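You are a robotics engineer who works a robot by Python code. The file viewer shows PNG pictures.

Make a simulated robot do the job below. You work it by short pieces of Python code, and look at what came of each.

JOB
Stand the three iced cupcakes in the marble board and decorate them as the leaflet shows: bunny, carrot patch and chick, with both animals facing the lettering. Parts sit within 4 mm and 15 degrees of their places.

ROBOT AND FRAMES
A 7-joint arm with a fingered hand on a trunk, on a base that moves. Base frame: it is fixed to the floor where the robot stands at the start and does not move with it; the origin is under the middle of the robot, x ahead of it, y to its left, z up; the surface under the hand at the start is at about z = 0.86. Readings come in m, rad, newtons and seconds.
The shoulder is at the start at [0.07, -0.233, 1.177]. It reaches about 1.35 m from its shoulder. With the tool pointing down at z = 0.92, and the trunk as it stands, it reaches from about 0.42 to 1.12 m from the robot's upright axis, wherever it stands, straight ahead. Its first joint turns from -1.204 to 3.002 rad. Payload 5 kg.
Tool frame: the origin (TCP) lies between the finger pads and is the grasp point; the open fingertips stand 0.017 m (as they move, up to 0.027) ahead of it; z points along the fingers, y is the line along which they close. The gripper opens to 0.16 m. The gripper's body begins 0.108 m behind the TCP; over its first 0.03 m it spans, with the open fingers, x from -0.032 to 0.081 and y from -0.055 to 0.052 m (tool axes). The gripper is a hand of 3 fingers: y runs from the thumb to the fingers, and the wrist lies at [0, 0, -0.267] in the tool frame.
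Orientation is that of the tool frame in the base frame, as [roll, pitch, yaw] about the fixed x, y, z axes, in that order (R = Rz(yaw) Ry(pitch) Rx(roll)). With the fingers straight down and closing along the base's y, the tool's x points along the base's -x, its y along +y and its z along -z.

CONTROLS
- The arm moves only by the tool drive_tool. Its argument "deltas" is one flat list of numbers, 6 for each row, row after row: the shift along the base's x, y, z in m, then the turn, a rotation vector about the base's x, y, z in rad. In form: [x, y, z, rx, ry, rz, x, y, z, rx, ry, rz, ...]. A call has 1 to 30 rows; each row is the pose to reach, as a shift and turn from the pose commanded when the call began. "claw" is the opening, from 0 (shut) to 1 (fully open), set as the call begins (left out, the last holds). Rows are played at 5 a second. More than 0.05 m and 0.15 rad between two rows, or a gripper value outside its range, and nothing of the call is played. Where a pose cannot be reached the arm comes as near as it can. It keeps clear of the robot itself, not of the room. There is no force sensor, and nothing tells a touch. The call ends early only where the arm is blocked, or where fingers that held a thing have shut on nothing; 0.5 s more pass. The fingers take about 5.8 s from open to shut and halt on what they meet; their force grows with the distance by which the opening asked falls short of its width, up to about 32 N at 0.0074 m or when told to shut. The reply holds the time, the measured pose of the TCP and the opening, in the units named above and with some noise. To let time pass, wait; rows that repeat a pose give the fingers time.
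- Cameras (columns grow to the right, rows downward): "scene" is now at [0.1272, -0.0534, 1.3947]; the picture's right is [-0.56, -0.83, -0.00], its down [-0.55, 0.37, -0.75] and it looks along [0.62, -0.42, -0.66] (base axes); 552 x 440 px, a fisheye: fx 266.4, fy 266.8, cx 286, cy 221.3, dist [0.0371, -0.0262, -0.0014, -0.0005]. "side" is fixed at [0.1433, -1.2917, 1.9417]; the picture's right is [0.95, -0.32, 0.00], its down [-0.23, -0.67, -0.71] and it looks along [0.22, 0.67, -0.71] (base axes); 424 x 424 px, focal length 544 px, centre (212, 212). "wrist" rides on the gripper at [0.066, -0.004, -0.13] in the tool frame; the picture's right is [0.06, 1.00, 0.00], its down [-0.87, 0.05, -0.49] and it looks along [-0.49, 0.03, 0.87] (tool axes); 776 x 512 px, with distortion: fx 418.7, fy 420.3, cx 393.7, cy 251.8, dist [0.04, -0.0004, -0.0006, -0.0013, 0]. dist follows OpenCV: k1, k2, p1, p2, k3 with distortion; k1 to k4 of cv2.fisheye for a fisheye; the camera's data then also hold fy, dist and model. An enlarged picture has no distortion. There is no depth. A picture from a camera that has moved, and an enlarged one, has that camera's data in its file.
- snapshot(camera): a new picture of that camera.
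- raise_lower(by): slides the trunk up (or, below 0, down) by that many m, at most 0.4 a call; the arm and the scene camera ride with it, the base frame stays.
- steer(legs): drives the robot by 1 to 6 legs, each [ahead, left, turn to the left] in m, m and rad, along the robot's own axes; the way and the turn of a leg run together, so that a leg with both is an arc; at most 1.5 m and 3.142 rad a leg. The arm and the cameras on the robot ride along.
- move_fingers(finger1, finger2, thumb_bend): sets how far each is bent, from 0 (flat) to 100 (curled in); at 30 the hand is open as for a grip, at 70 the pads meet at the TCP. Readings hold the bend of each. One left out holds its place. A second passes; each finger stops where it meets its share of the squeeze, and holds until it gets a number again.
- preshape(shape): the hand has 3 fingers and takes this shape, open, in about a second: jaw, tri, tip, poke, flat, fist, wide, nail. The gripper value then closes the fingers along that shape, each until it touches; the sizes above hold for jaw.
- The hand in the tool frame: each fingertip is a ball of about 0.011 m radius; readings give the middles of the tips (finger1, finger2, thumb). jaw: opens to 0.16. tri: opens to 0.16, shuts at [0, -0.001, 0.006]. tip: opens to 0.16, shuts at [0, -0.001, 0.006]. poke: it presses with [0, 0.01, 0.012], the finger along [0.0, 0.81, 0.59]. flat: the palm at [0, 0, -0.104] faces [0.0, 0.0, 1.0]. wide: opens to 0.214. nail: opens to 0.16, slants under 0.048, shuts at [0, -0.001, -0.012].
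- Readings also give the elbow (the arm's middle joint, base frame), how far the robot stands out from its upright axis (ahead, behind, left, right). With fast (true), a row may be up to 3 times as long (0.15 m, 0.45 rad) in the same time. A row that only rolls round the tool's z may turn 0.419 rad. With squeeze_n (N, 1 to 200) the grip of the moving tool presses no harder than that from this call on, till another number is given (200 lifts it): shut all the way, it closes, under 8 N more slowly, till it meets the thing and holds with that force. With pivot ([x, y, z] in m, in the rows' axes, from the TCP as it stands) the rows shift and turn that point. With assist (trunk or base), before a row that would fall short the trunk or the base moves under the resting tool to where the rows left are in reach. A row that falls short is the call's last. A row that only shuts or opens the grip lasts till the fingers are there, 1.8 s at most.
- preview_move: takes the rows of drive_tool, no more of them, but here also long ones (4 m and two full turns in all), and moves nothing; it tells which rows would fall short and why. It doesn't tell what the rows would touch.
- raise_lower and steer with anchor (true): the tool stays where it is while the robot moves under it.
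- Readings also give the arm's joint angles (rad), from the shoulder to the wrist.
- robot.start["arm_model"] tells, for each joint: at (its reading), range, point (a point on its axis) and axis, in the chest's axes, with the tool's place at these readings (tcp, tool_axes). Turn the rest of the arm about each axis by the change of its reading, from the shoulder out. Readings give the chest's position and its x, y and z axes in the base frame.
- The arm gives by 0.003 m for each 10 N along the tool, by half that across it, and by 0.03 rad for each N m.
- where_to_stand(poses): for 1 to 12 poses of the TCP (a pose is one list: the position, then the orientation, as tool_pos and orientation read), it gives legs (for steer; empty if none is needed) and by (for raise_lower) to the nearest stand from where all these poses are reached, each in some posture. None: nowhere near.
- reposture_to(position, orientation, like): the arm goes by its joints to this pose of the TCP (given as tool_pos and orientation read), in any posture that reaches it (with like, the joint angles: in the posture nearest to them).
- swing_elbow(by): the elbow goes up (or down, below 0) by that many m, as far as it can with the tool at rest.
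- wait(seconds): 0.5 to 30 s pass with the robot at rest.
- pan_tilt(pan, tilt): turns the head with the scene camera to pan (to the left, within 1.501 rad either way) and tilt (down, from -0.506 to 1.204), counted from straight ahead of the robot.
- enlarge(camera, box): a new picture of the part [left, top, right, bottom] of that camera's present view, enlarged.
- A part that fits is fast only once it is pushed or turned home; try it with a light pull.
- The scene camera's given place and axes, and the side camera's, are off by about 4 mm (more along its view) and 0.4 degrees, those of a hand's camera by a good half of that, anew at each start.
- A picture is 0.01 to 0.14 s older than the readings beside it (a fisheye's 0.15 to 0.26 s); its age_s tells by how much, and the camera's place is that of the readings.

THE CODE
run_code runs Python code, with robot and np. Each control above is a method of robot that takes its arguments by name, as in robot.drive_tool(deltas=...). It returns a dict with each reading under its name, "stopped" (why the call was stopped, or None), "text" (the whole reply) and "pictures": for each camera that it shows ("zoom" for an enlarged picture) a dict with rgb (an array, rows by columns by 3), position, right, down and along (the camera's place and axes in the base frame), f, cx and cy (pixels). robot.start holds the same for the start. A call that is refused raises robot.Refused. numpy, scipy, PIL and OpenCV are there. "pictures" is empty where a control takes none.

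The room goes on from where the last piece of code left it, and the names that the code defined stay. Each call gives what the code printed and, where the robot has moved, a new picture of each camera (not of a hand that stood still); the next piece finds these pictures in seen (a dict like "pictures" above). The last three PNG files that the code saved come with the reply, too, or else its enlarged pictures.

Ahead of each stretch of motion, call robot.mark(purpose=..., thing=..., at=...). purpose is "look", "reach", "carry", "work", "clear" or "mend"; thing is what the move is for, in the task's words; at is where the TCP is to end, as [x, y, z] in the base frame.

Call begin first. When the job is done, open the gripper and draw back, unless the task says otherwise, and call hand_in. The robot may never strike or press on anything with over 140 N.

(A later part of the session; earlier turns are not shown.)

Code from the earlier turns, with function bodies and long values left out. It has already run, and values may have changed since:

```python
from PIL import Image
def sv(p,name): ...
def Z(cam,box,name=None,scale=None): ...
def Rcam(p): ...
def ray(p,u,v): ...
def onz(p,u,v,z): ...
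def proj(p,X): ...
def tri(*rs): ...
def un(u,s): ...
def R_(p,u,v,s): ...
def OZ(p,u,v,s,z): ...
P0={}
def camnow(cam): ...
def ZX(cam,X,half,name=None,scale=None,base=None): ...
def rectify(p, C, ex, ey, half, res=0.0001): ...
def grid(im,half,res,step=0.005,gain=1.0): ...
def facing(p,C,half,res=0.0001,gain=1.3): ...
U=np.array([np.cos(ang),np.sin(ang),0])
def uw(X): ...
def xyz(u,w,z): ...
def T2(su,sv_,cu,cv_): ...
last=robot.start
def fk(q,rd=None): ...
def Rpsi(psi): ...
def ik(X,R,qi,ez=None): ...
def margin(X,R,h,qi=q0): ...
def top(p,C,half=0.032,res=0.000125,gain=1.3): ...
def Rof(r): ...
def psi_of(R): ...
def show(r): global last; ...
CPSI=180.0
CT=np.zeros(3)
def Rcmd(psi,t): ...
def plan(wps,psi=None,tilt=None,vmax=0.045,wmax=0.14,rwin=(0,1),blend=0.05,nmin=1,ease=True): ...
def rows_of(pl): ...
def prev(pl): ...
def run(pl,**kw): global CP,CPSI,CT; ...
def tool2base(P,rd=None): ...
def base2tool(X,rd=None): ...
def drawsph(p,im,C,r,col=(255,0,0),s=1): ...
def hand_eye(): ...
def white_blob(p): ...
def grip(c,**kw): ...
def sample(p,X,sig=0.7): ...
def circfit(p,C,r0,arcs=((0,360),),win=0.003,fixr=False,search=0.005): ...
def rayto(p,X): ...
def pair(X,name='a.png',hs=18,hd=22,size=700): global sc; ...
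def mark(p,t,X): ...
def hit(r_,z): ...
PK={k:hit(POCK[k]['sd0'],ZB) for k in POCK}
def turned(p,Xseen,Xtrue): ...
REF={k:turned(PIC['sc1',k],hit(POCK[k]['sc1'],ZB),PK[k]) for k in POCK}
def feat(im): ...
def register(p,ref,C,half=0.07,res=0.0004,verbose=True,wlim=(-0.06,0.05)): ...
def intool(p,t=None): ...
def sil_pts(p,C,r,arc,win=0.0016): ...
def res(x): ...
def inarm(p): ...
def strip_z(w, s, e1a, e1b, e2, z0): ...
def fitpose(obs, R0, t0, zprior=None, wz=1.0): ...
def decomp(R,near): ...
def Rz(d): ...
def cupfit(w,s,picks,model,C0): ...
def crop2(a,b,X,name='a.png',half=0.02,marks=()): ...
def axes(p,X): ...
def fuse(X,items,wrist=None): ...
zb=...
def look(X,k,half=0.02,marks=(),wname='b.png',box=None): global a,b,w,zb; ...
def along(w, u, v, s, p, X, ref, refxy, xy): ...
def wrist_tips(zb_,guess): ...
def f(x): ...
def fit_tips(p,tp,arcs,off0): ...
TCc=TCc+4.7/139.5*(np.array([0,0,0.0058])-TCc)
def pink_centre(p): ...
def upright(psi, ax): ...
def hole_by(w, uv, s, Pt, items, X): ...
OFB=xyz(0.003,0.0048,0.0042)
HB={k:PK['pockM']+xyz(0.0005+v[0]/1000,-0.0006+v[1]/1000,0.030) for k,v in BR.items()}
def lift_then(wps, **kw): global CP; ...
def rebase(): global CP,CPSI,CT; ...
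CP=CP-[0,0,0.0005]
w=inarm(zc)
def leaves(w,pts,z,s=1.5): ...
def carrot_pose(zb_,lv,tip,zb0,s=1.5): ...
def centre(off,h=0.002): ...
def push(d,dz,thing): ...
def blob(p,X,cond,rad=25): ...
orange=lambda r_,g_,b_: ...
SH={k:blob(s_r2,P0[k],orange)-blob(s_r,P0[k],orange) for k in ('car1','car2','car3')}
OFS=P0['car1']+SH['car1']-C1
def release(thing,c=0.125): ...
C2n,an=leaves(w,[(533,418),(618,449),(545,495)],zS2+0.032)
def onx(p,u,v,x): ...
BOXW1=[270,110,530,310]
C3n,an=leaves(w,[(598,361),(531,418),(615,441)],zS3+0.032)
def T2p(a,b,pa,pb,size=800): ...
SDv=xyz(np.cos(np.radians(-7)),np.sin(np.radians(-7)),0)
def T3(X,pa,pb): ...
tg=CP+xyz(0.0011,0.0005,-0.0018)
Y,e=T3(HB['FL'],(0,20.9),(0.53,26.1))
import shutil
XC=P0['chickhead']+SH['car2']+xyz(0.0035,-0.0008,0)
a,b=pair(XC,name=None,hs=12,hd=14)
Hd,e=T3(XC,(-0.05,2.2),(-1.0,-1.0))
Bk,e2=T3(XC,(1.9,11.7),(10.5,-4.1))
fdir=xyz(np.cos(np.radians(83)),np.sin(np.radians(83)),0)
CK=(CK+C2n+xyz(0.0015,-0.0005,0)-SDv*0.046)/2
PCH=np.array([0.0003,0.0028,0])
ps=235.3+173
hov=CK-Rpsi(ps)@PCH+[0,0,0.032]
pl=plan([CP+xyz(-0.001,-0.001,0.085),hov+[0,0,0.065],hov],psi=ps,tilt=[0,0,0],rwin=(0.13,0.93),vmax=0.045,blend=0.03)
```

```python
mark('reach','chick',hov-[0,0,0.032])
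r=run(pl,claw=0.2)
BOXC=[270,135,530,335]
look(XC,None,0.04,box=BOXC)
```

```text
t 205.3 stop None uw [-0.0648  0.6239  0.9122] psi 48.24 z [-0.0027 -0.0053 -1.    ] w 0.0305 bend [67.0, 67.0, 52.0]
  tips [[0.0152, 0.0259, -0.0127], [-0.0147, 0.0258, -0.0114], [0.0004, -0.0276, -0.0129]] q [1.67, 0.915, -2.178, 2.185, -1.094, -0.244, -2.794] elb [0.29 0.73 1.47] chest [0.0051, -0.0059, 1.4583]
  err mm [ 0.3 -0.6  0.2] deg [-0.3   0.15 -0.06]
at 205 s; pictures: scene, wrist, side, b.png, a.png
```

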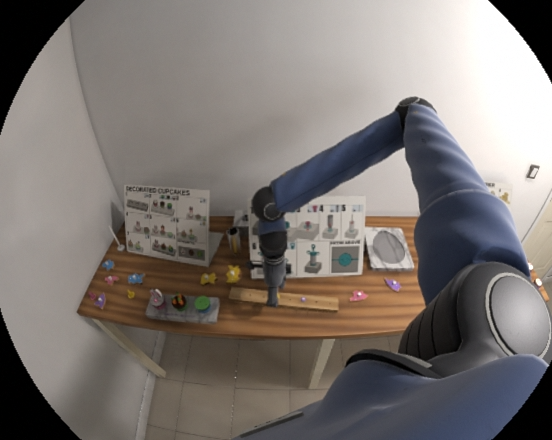

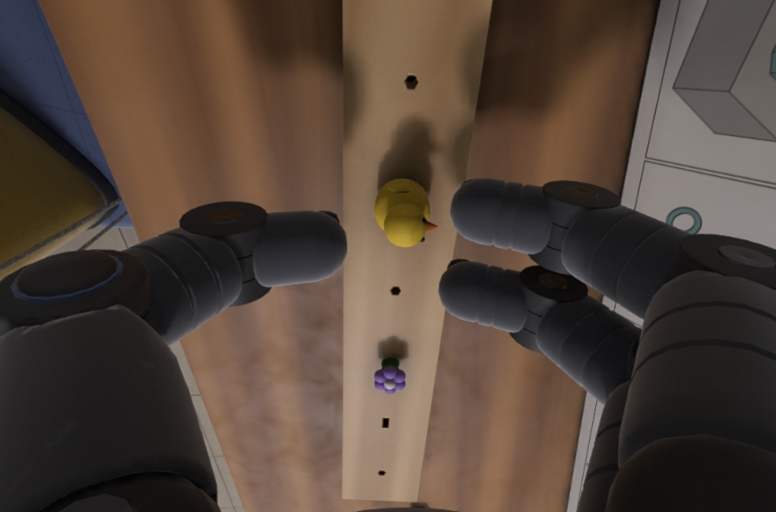

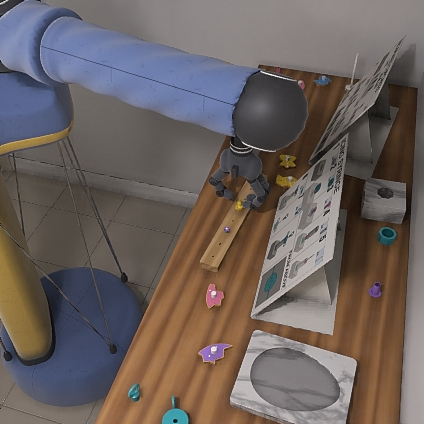

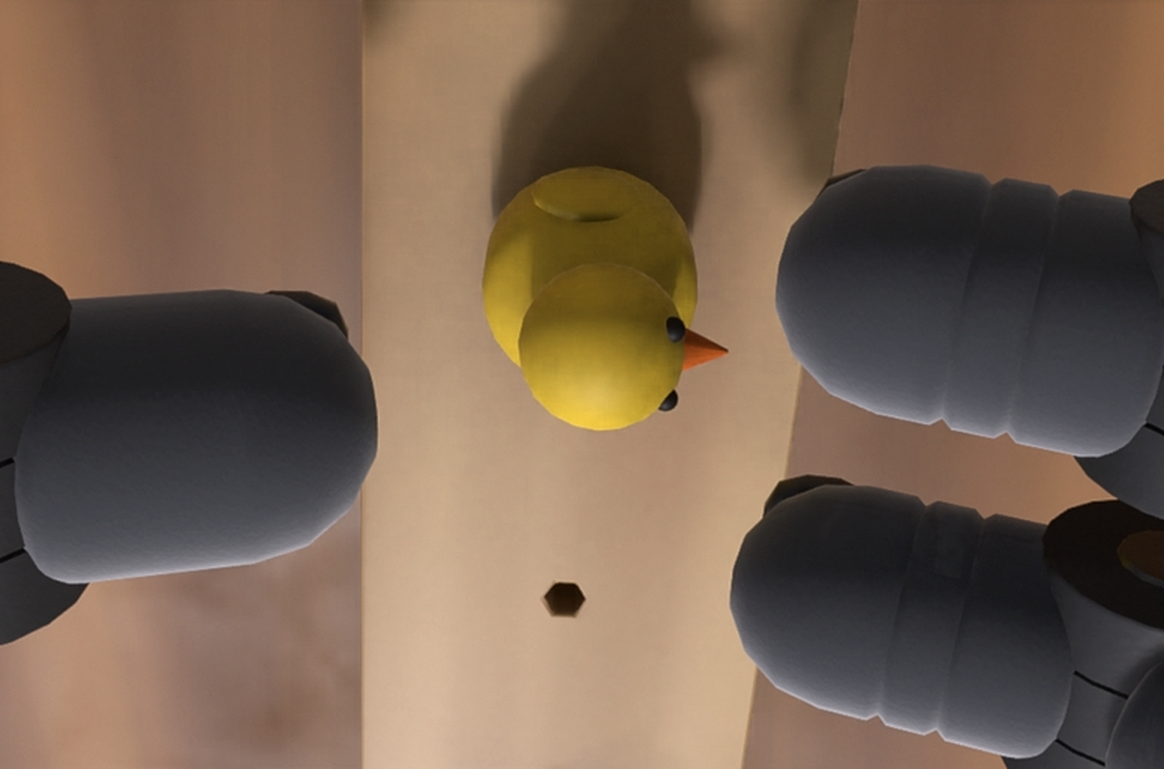

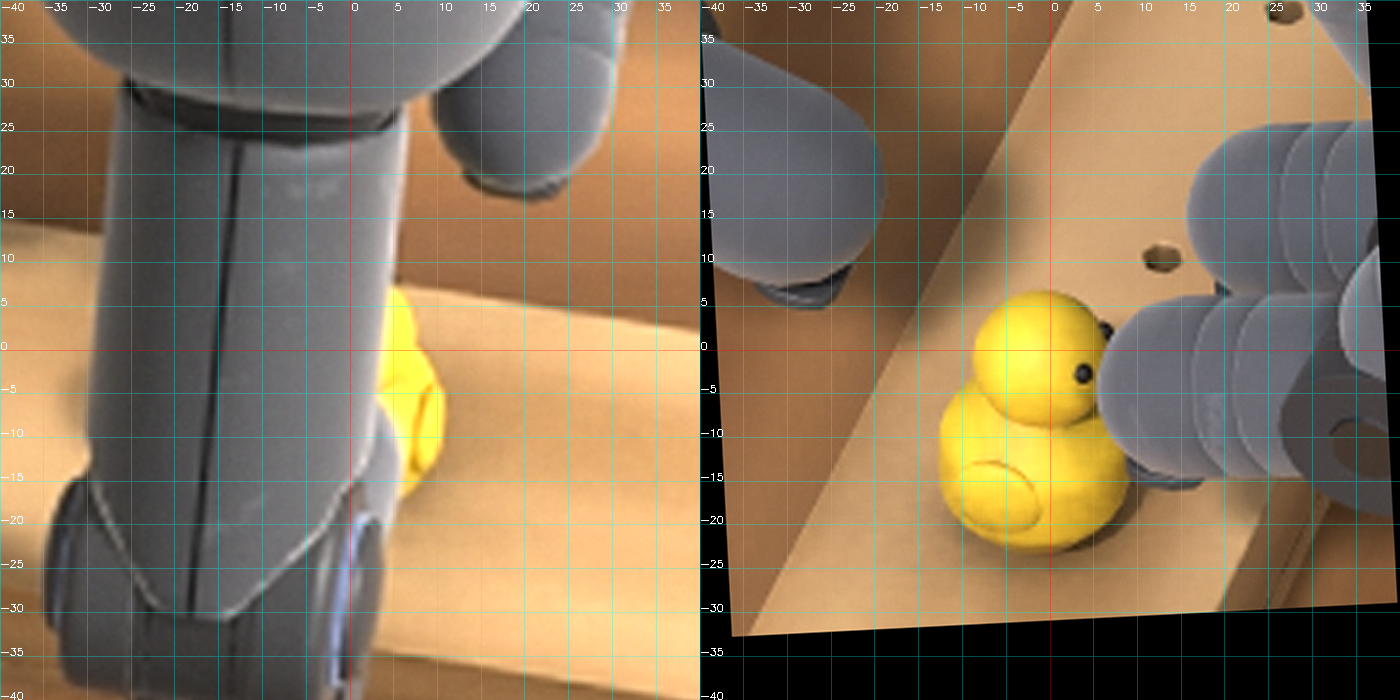

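```python
zK=[strip_z(w,1.5,(362,0),(361,768),(858,0),0.88),strip_z(w,1.5,(362,0),(361,768),(744,768),0.88)];print(zK);zK=np.mean(zK)
h5=OZ(w,564,599,1.5,zK);wf=inarm(seen['wrist']);h3_=onz(wf,411,82,zK);print(uw(h5),uw(h3_),np.linalg.norm(h5-h3_),uw(onz(wf,395.5,290.5,zK)))
CKn=(h5+h3_)/2;print(uw(CKn),uw(CK),np.degrees(np.arctan2(*uw(h5-h3_)[1::-1])))
for hh in (0.023,0.025,0.027):
    Hd_=OZ(w,601,347,1.5,zK+hh);print(hh,uw(Hd_-CKn),uw(OZ(w,728,351,1.5,zK+hh-0.0007)-Hd_),82/1.5/w['f']*np.linalg.norm(Hd_-w['position']))
print('body',uw(OZ(w,590,283,1.5,zK+0.011)-CKn))
```

```text
[np.float64(0.8797283314374065), np.float64(0.8801883174006091)]
[-0.0193  0.621   0.88  ] [-0.1089  0.632   0.88  ] 0.09023015394719687 [-0.0194  0.6211  0.88  ]
[-0.0641  0.6265  0.88  ] [-0.065   0.6273  0.88  ] -6.940650620188765
0.023 [0.0005 0.0007 0.023 ] [ 0.0015  0.012  -0.0007] 0.00775748062641776
0.025 [-0.0005  0.0007  0.025 ] [ 0.0014  0.0118 -0.0007] 0.007645236067661562
0.027 [-0.0015  0.0007  0.027 ] [ 0.0014  0.0117 -0.0007] 0.007532991508905365
body [-0.0009 -0.0001  0.011 ]
at 205 s; pictures: none, as the robot has not moved
```

```python
g=CKn+xyz(-0.0002,0,0)-Rof(last)@PCH;g[2]=zK+0.0018
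mark('reach','chick',g)
r=run(plan([np.r_[g[:2],CP[2]-0.007],g],vmax=0.008,blend=0.003),claw=0.165)
look(XC,None,0.04,box=BOXC)
```

```text
t 206.9 stop None uw [-0.0641  0.6218  0.882 ] psi 48.24 z [-0.0027 -0.0053 -1.    ] w 0.0258 bend [69.0, 69.0, 54.0]
  tips [[0.0154, 0.0237, -0.0123], [-0.0145, 0.0242, -0.0111], [-0.0004, -0.0253, -0.013]] q [1.618, 0.902, -2.185, 2.152, -1.059, -0.279, -2.819] elb [0.29 0.74 1.46] chest [0.0051, -0.0059, 1.4583]
  err mm [ 0.3 -1.9  0.2] deg [-0.3   0.15 -0.06]
at 207 s; pictures: scene, wrist, side, b.png, a.png
```

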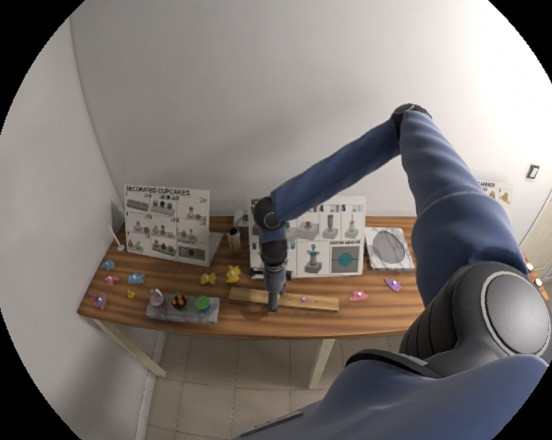

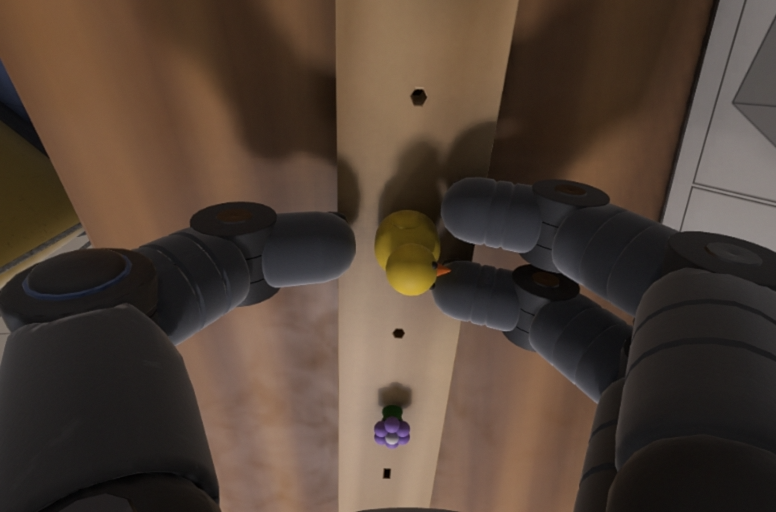

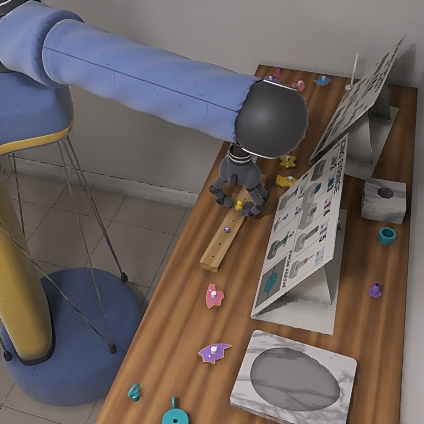

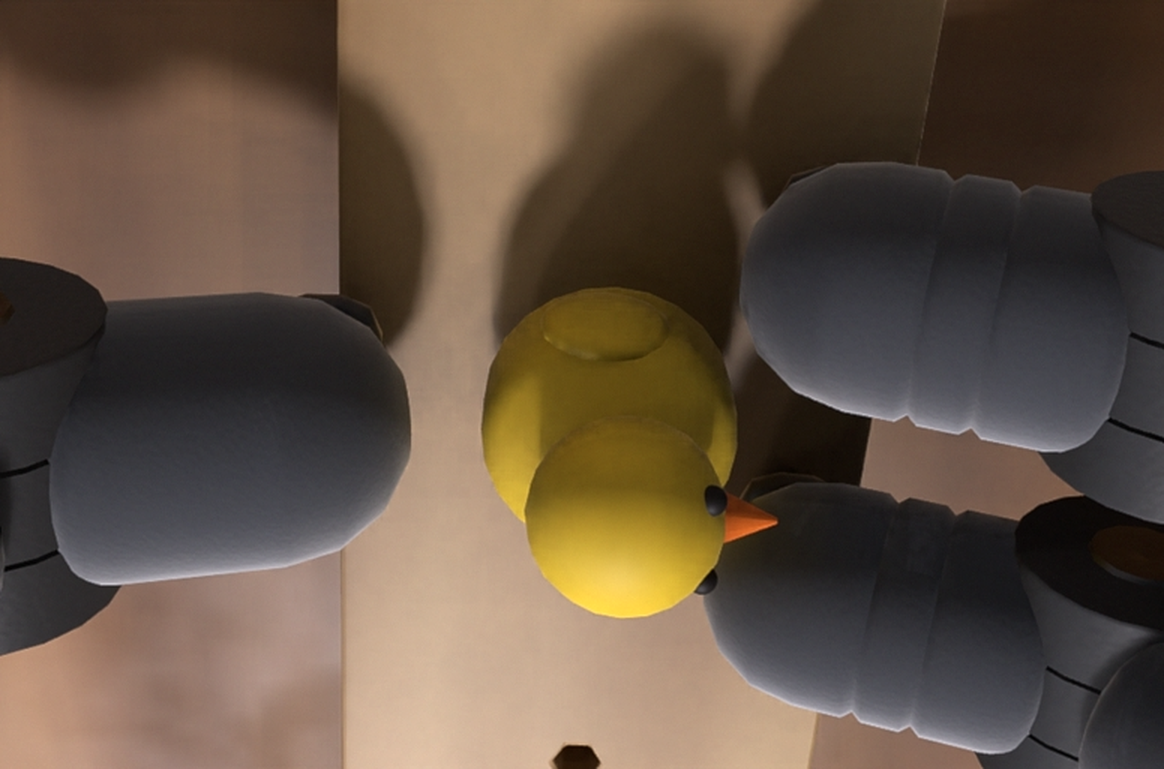

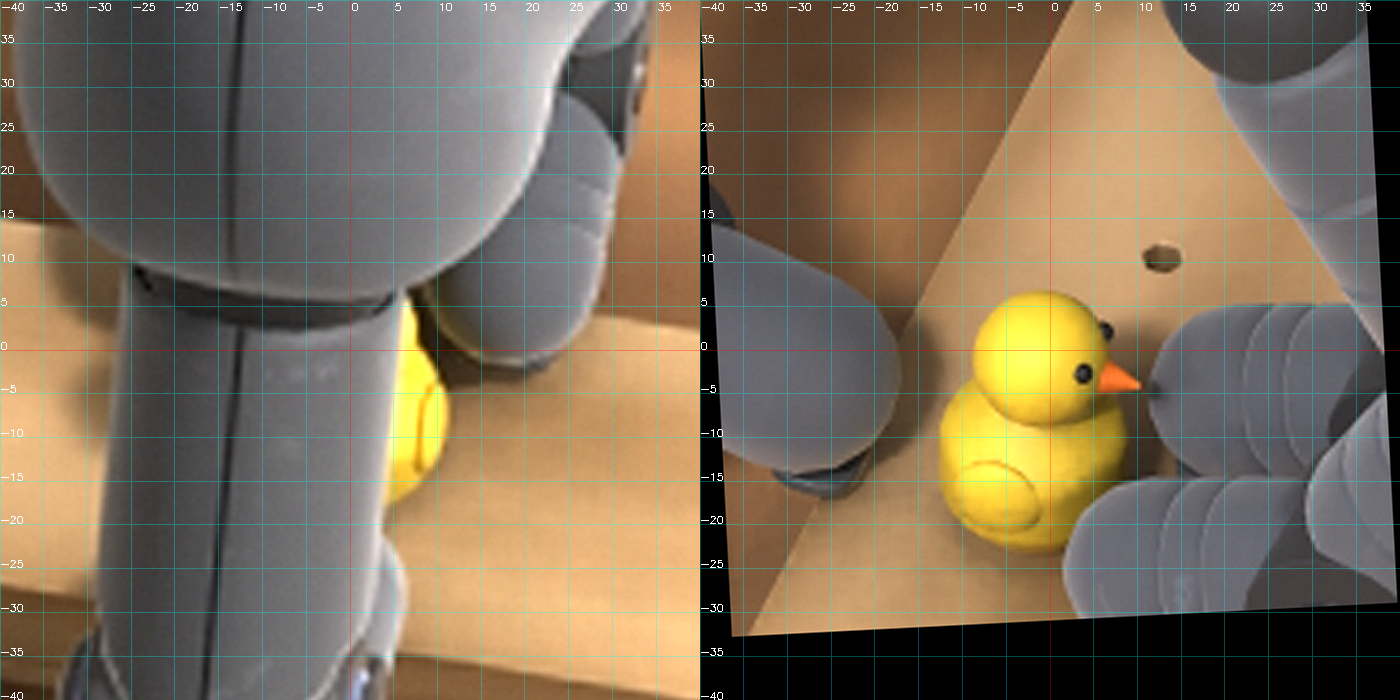

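```python
wt=intool(zb,TCc);zpreC=zb
zb0=[strip_z(wt,1.5,(337,0),(342,768),(947,0),0.002),strip_z(wt,1.5,(337,0),(342,768),(810,768),0.002)];print(zb0);zb0=np.mean(zb0)
wf=intool(seen['wrist'],TCc)
CKt=(onz(wf,418.5,96.5,zb0)+onz(wf,398.5,333,zb0))/2;print(CKt)
print('head',OZ(wt,625,516,1.5,zb0-0.024),'beak',OZ(wt,778,522,1.5,zb0-0.0233),'body',OZ(wt,610,425,1.5,zb0-0.010))
```

```text
[np.float64(0.0021303428089645693), np.float64(0.0024414165952411915)]
[-0.0007  0.0034  0.0023]
head [-0.0007  0.004  -0.0217] beak [-0.001   0.0161 -0.021 ] body [-0.0003  0.0032 -0.0077]
at 207 s; pictures: none, as the robot has not moved
```

```python
g=CP+Rpsi(CPSI)@np.array([-0.0008,0,0])
r=run([(g,CPSI,CT),(g,CPSI,CT)],claw=0,squeeze_n=7.5)
zg=Z('wrist',BOXC);Image.fromarray(np.clip(zg['rgb']*1.5,0,255).astype(np.uint8)).resize((1164,769),Image.LANCZOS).save('c.png')
```

```text
t 208.6 stop None uw [-0.063   0.6227  0.8837] psi 48.24 z [-0.0047 -0.0051 -1.    ] w 0.0092 bend [73.0, 74.0, 58.0]
  tips [[0.0148, 0.0156, -0.011], [-0.0148, 0.0117, -0.0116], [0.0006, -0.0176, -0.0144]] q [1.62, 0.906, -2.185, 2.152, -1.059, -0.279, -2.82] elb [0.29 0.73 1.45] chest [0.0051, -0.006, 1.4583]
  err mm [ 0.6 -0.9  1.9] deg [-0.29  0.27 -0.06]
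at 209 s; pictures: scene, wrist, side, c.png
```

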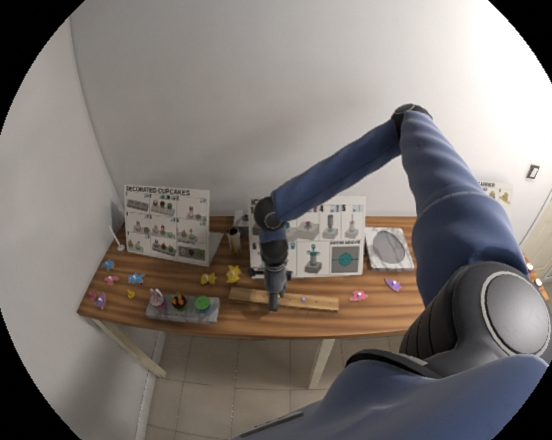

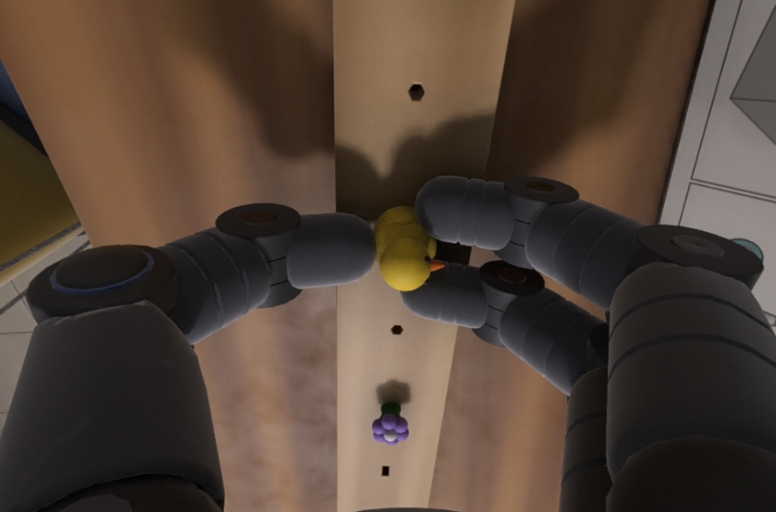

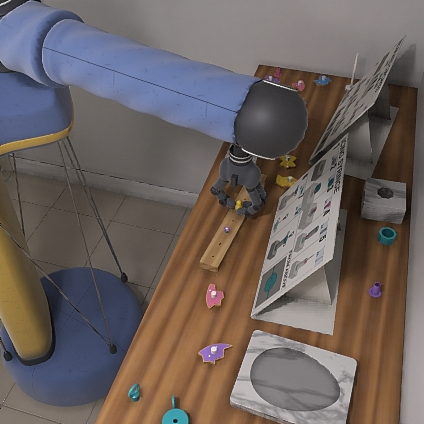

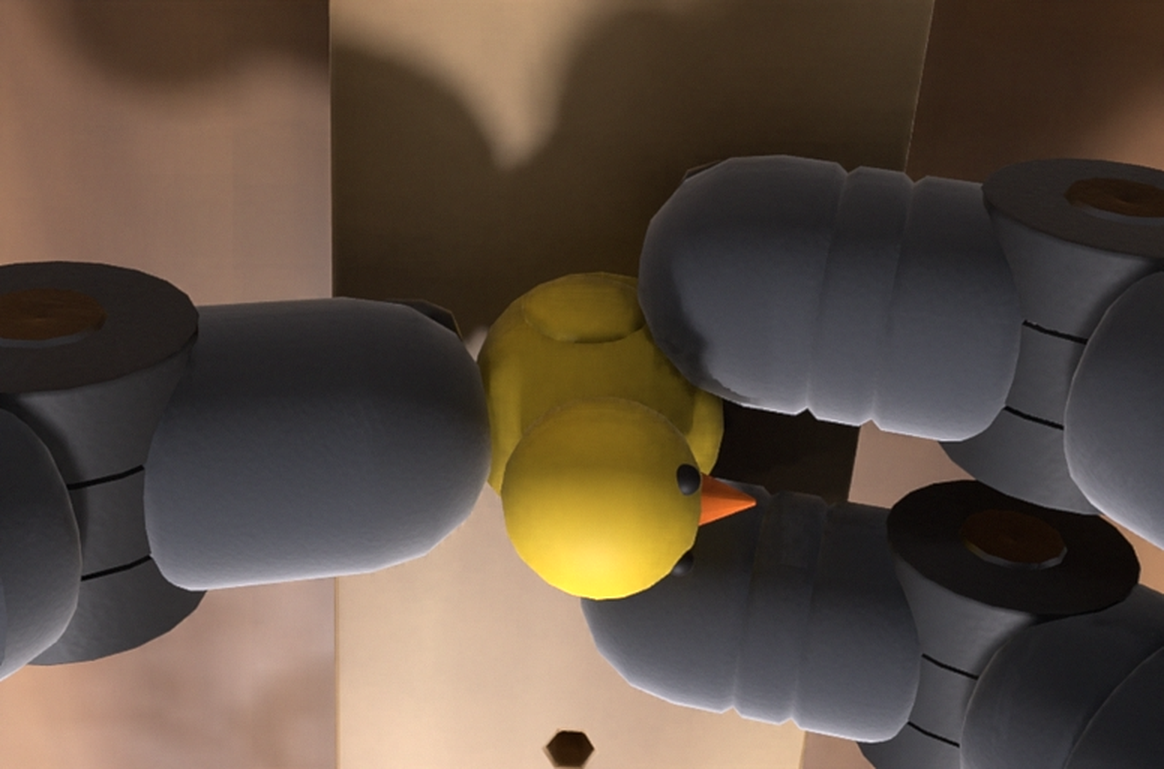

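```python
SL=PK['pockR']+xyz(-0.0077,0.0047,0.030)
mark('carry','chick',SL-OFB+[0,0,0.002])
b0=CP.copy();ey_=Rpsi(CPSI)[:,1]
r=run([(b0+[0,0,d]+ey_*0.0005,CPSI,CT) for d in (0.002,0.0045,0.007,0.010,0.014,0.019)])
look(XC,None,0.04,box=BOXC)
```

```text
t 210.3 stop None uw [-0.0629  0.6245  0.9016] psi 48.24 z [-0.0024 -0.0033 -1.    ] w 0.0083 bend [73.0, 73.0, 58.0]
  tips [[0.0145, 0.0148, -0.0113], [-0.0148, 0.0117, -0.0116], [-0.0002, -0.0177, -0.0128]] q [1.658, 0.911, -2.19, 2.173, -1.077, -0.257, -2.803] elb [0.29 0.73 1.47] chest [0.005, -0.0057, 1.4583]
  err mm [0.6 0.4 0.8] deg [-0.19  0.14 -0.06]
at 210 s; pictures: scene, wrist, side, b.png, a.png
```

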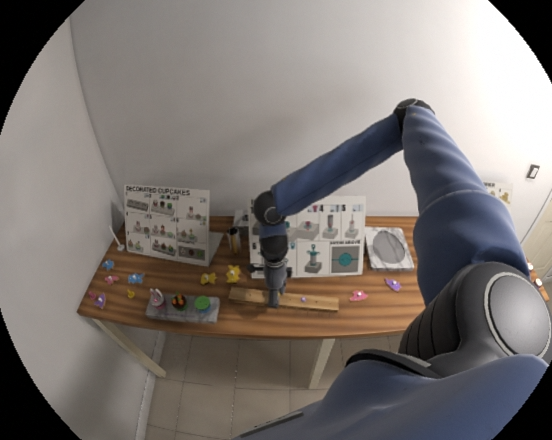

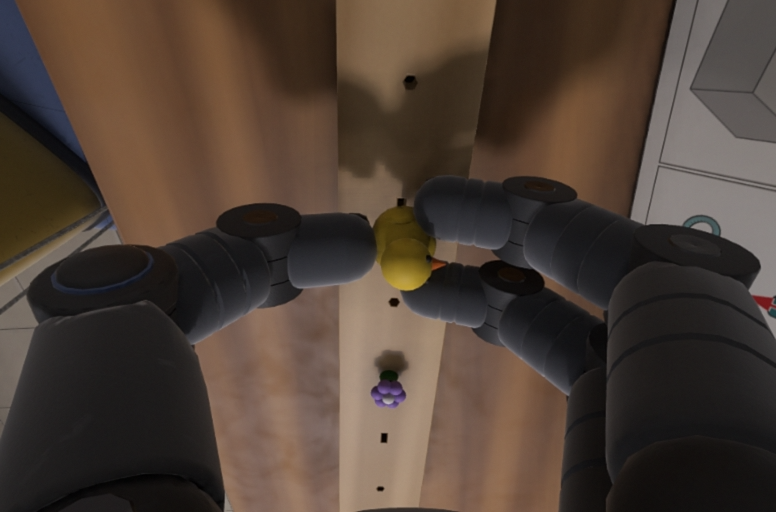

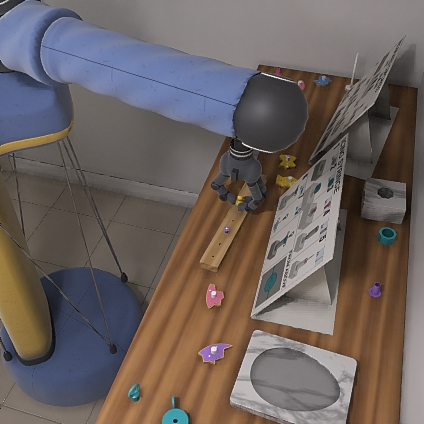

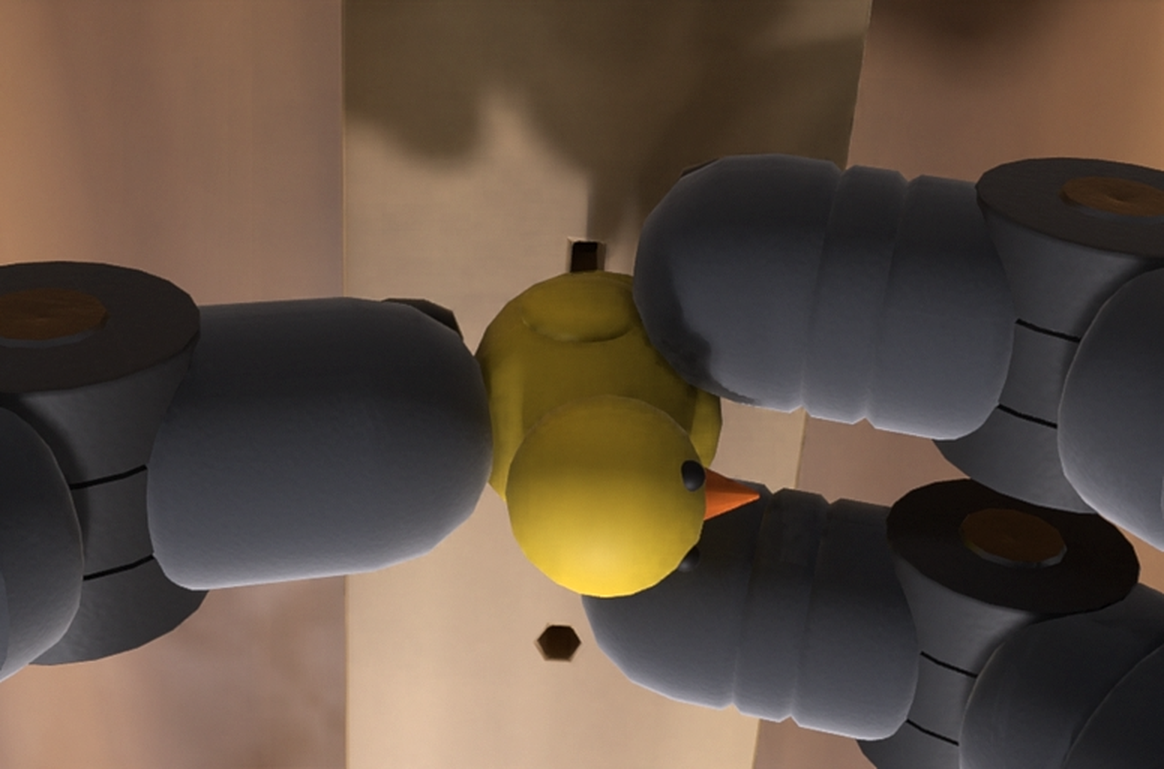

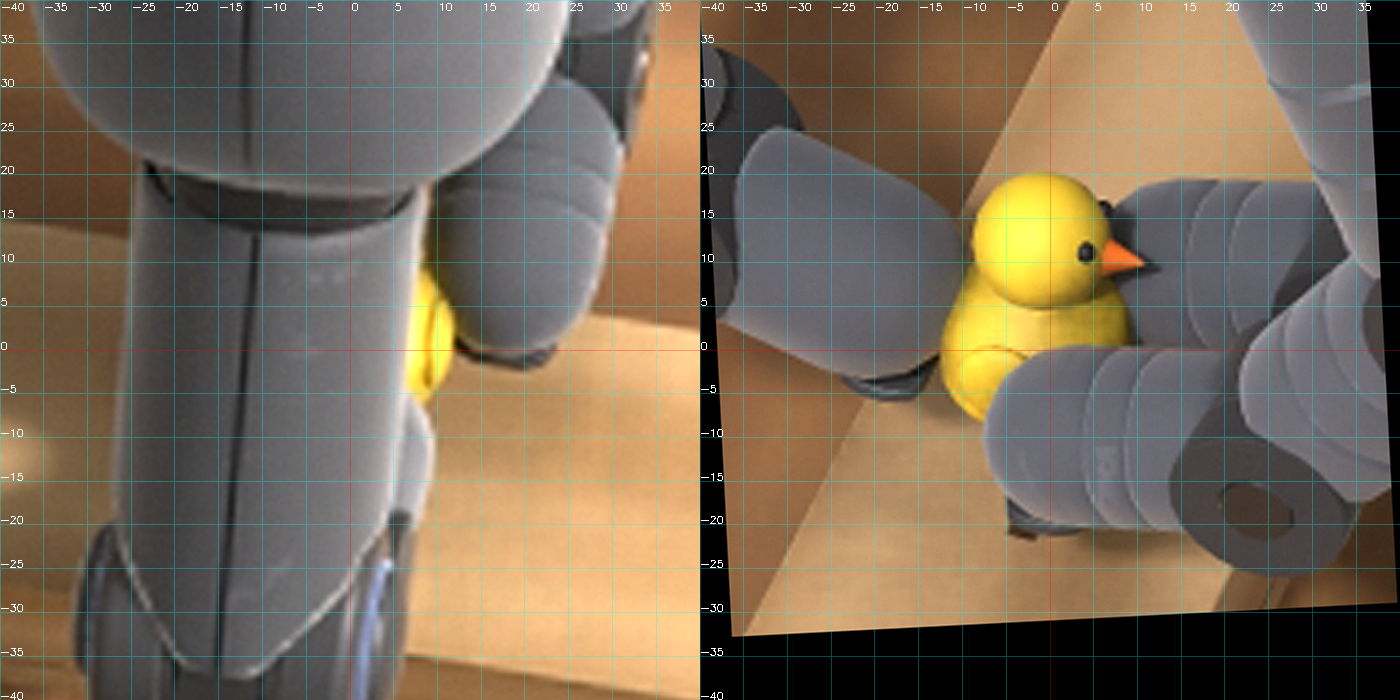

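```python
wt=intool(zb,TCc);zC=zb
zq=np.mean([strip_z(wt,1.5,(342,0),(346,768),(873,0),0.02),strip_z(wt,1.5,(342,0),(346,768),(754,768),0.02)])
wf=intool(seen['wrist'],TCc)
print(zq,OZ(wt,587,239,1.5,zq),(onz(wf,410,82,zq)+OZ(wt,558,643,1.5,zq))/2)
print('head',OZ(wt,607,496,1.5,zb0-0.024),'beak',OZ(wt,760,496,1.5,zb0-0.0233),'body',OZ(wt,595,408,1.5,zb0-0.010))
FH=PK['pockR']+xyz(0.0148,-0.0063,0.030)
a,b=pair(SL,name=None,hs=12,hd=14);a=register(a,REF['pockR'],PK['pockR']);crop2(a,b,SL,half=0.03,marks=[SL,FH])
Image.fromarray(np.hstack([top(a,SL),top(b,SL)])).save('c.png')
```

```text
0.021703662041979238 [0.0046 0.0014 0.0217] [0.0004 0.0015 0.0217]
head [ 0.001   0.0025 -0.0217] beak [ 0.0013  0.0144 -0.021 ] body [ 0.0012  0.0018 -0.0077]
  reg n 85 shift [-1.86  2.7 ] mad [0.09 0.11]
at 210 s; pictures: a.png, c.png
```

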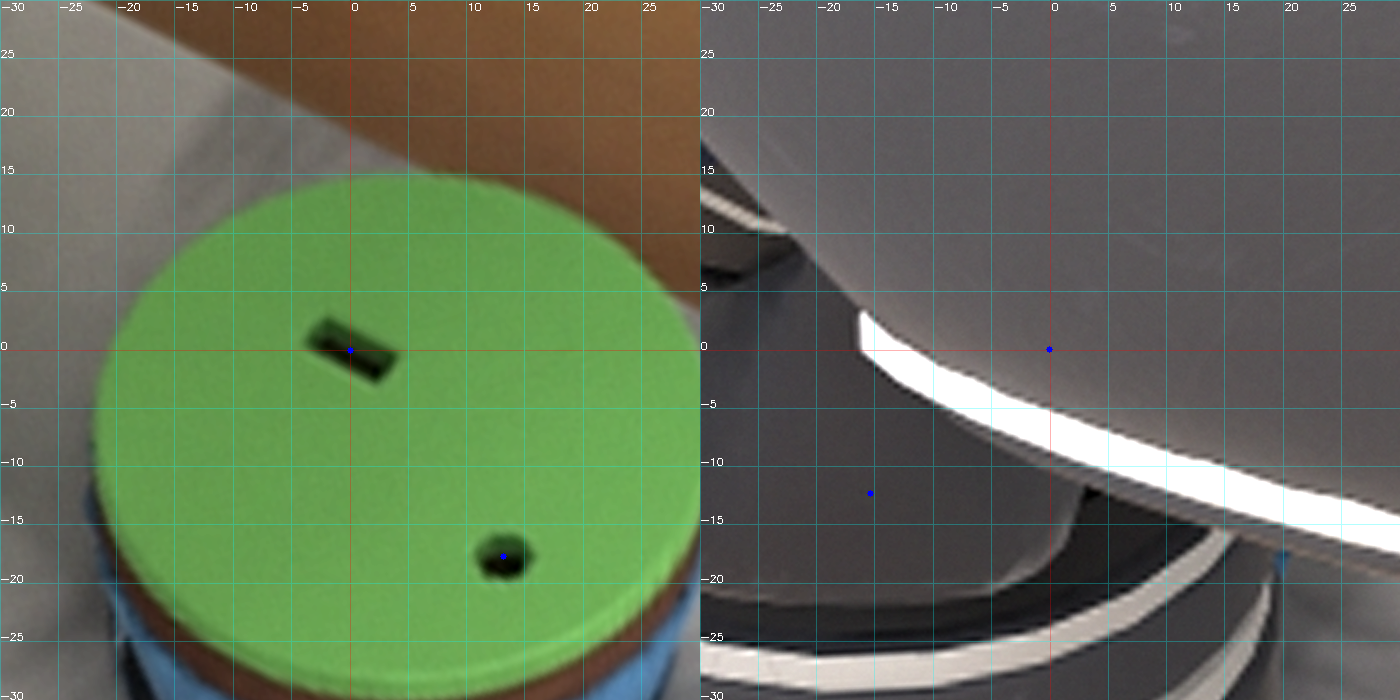

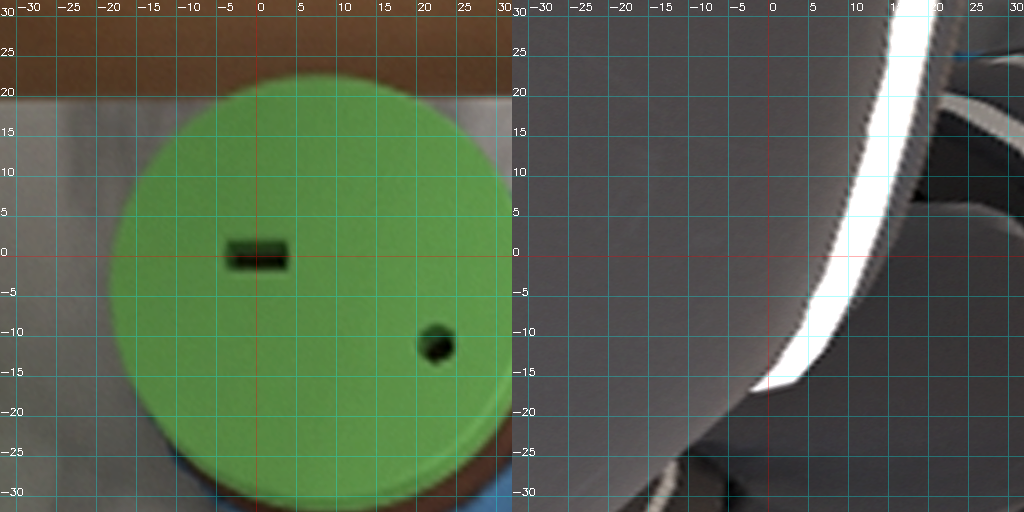

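```python
Ktip=np.array([0.0010,0.0020,0.0158])
ps=235.3-2.7-0.3;Rt=Rpsi(ps)
OFB3=OFB+xyz(0.001,-0.0008,0)
hov=SL-OFB3+[0,0,0.006]-Rt@Ktip
pl=plan([CP+[0,0,0.07],hov+[0,0,0.048],hov],psi=ps,tilt=[0,0,0],rwin=(0.05,0.85),vmax=0.04,blend=0.03)
for p_ in pl[::3]+pl[-1:]: print(np.round(uw(p_[0]),3),round(p_[1]))
print(len(pl))
mark('carry','chick',hov-[0,0,0.02])
r=run(pl)
look(SL,'pockR',0.04,box=BOXW1)
```

```text
[-0.064  0.624  0.904] 408
[-0.064  0.624  0.932] 400
[-0.075  0.622  0.967] 377
[-0.112  0.617  0.972] 353
[-0.151  0.612  0.973] 329
[-0.189  0.607  0.975] 305
[-0.228  0.601  0.976] 281
[-0.266  0.596  0.977] 258
[-0.304  0.59   0.977] 234
[-0.323  0.588  0.949] 232
[-0.323  0.588  0.931] 232
[-0.323  0.588  0.931] 232
31
t 217.1 stop None uw [-0.3239  0.5874  0.9315] psi 232.57 z [-0.0048  0.0038 -1.    ] w 0.0084 bend [73.0, 73.0, 58.0]
  tips [[0.0147, 0.0136, -0.0124], [-0.015, 0.0124, -0.0115], [-0.0002, -0.0177, -0.0128]] q [1.58, 0.469, -1.953, 1.901, -1.208, -0.122, 0.492] elb [0.04 0.74 1.45] chest [0.0081, -0.0042, 1.4585]
  err mm [-0.8 -0.5  0.9] deg [0.22 0.28 0.27]
  reg n 79 shift [-1.36  2.4 ] mad [0.1  0.06]
at 217 s; pictures: scene, wrist, side, b.png, a.png
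```

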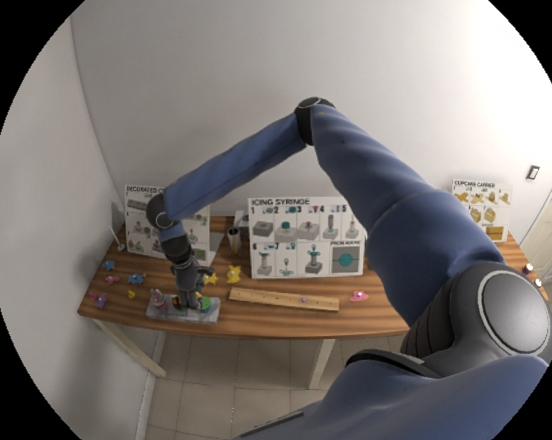

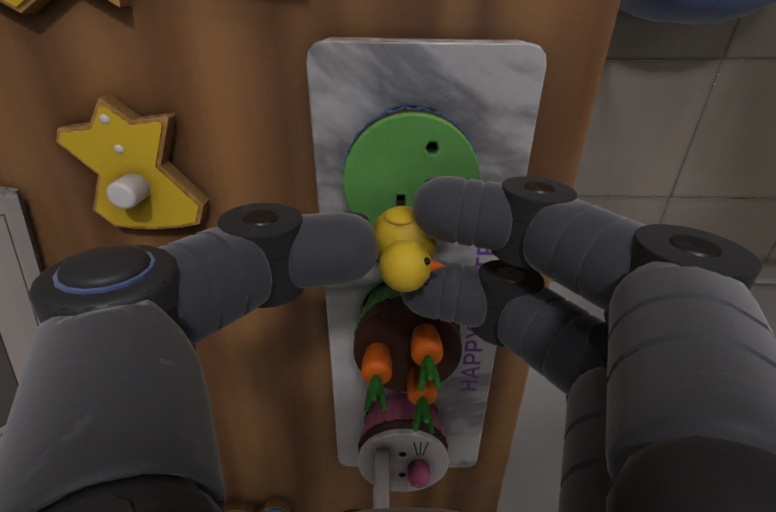

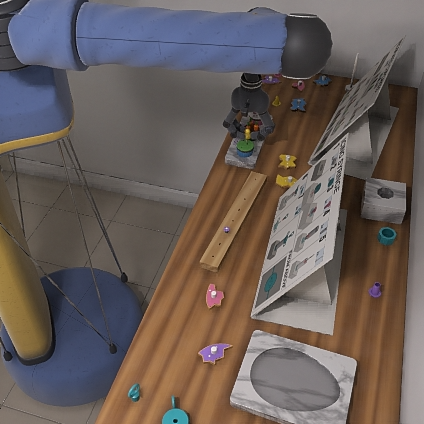

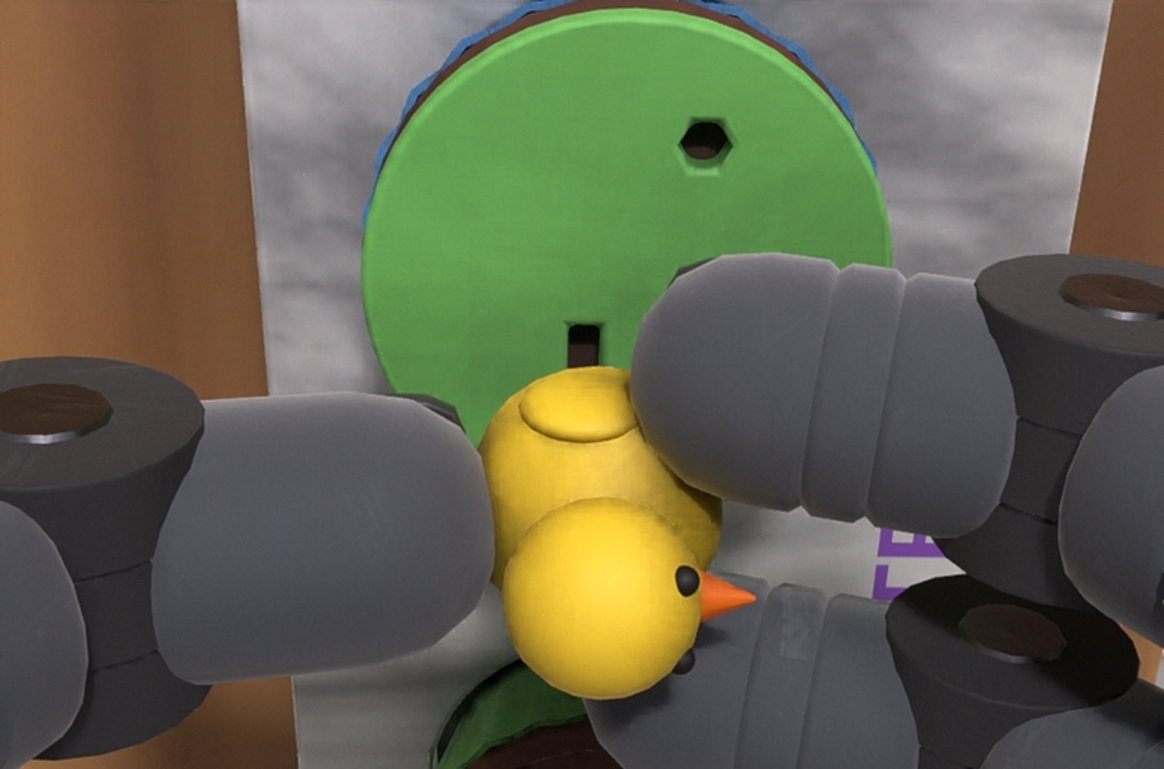

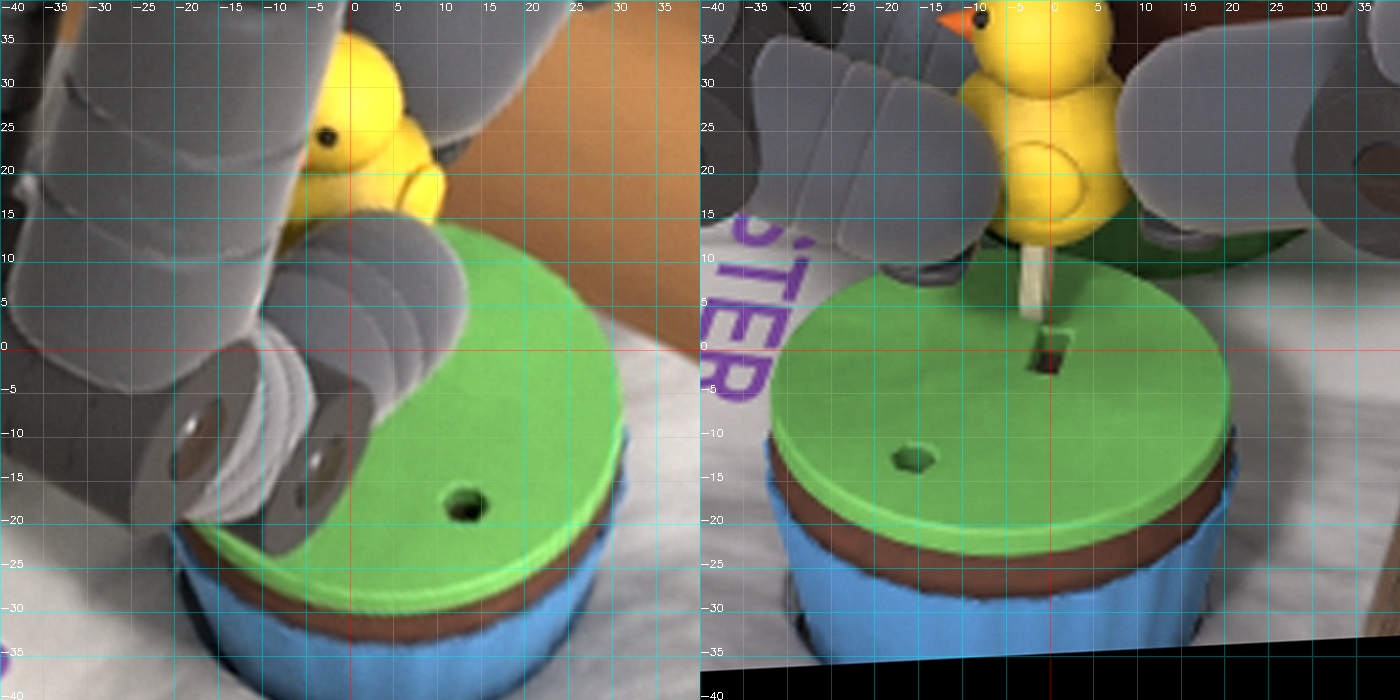

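```python
wt=intool(zb,TCc);print('head',OZ(wt,603,598,1.5,zb0-0.024),'beak',OZ(wt,756,598,1.5,zb0-0.0233))
tipw=CP+Rof(last)@Ktip;zt_=tipw[2]-0.006
Fw=OZ(w,706,146,1.5,zt_);Ew=OZ(w,585,322,1.5,zt_);print(uw(Fw-Ew), np.linalg.norm(OZ(w,361,275,1.5,zt_-0.001)-OZ(w,892,265,1.5,zt_-0.001)))
Hw=(Fw-(FH-SL)+Ew-U*0.0042)/2;print(uw(tipw-Hw)*1000)
off=fuse(SL,[(b,(-1.65,5.4),(1,0.7))],(w,Hw,tipw-Hw,1))
r=centre(off)
look(SL,'pockR',0.025,box=BOXW1)
```

```text
head [ 0.0004  0.0022 -0.0217] beak [ 0.0008  0.0142 -0.021 ]
[ 0.0178 -0.0109  0.    ] 0.05201257570365011
[-0.4591 -0.762   6.    ]
  offset [ 0.0528 -1.1958  6.8443] res [ 0.47  0.08 -0.46 -0.12]
t 217.9 stop None uw [-0.3229  0.5893  0.9267] psi 232.57 z [-0.0048  0.0038 -1.    ] w 0.0084 bend [73.0, 73.0, 58.0]
  tips [[0.0147, 0.0136, -0.0124], [-0.015, 0.0124, -0.0115], [-0.0002, -0.0177, -0.0128]] q [1.573, 0.469, -1.955, 1.895, -1.204, -0.127, 0.485] elb [0.04 0.74 1.45] chest [0.0082, -0.0042, 1.4585]
  err mm [0.2 0.2 0.9] deg [0.22 0.28 0.27]
  reg n 79 shift [-1.47  2.39] mad [0.07 0.08]
at 218 s; pictures: scene, wrist, side, b.png, a.png
```

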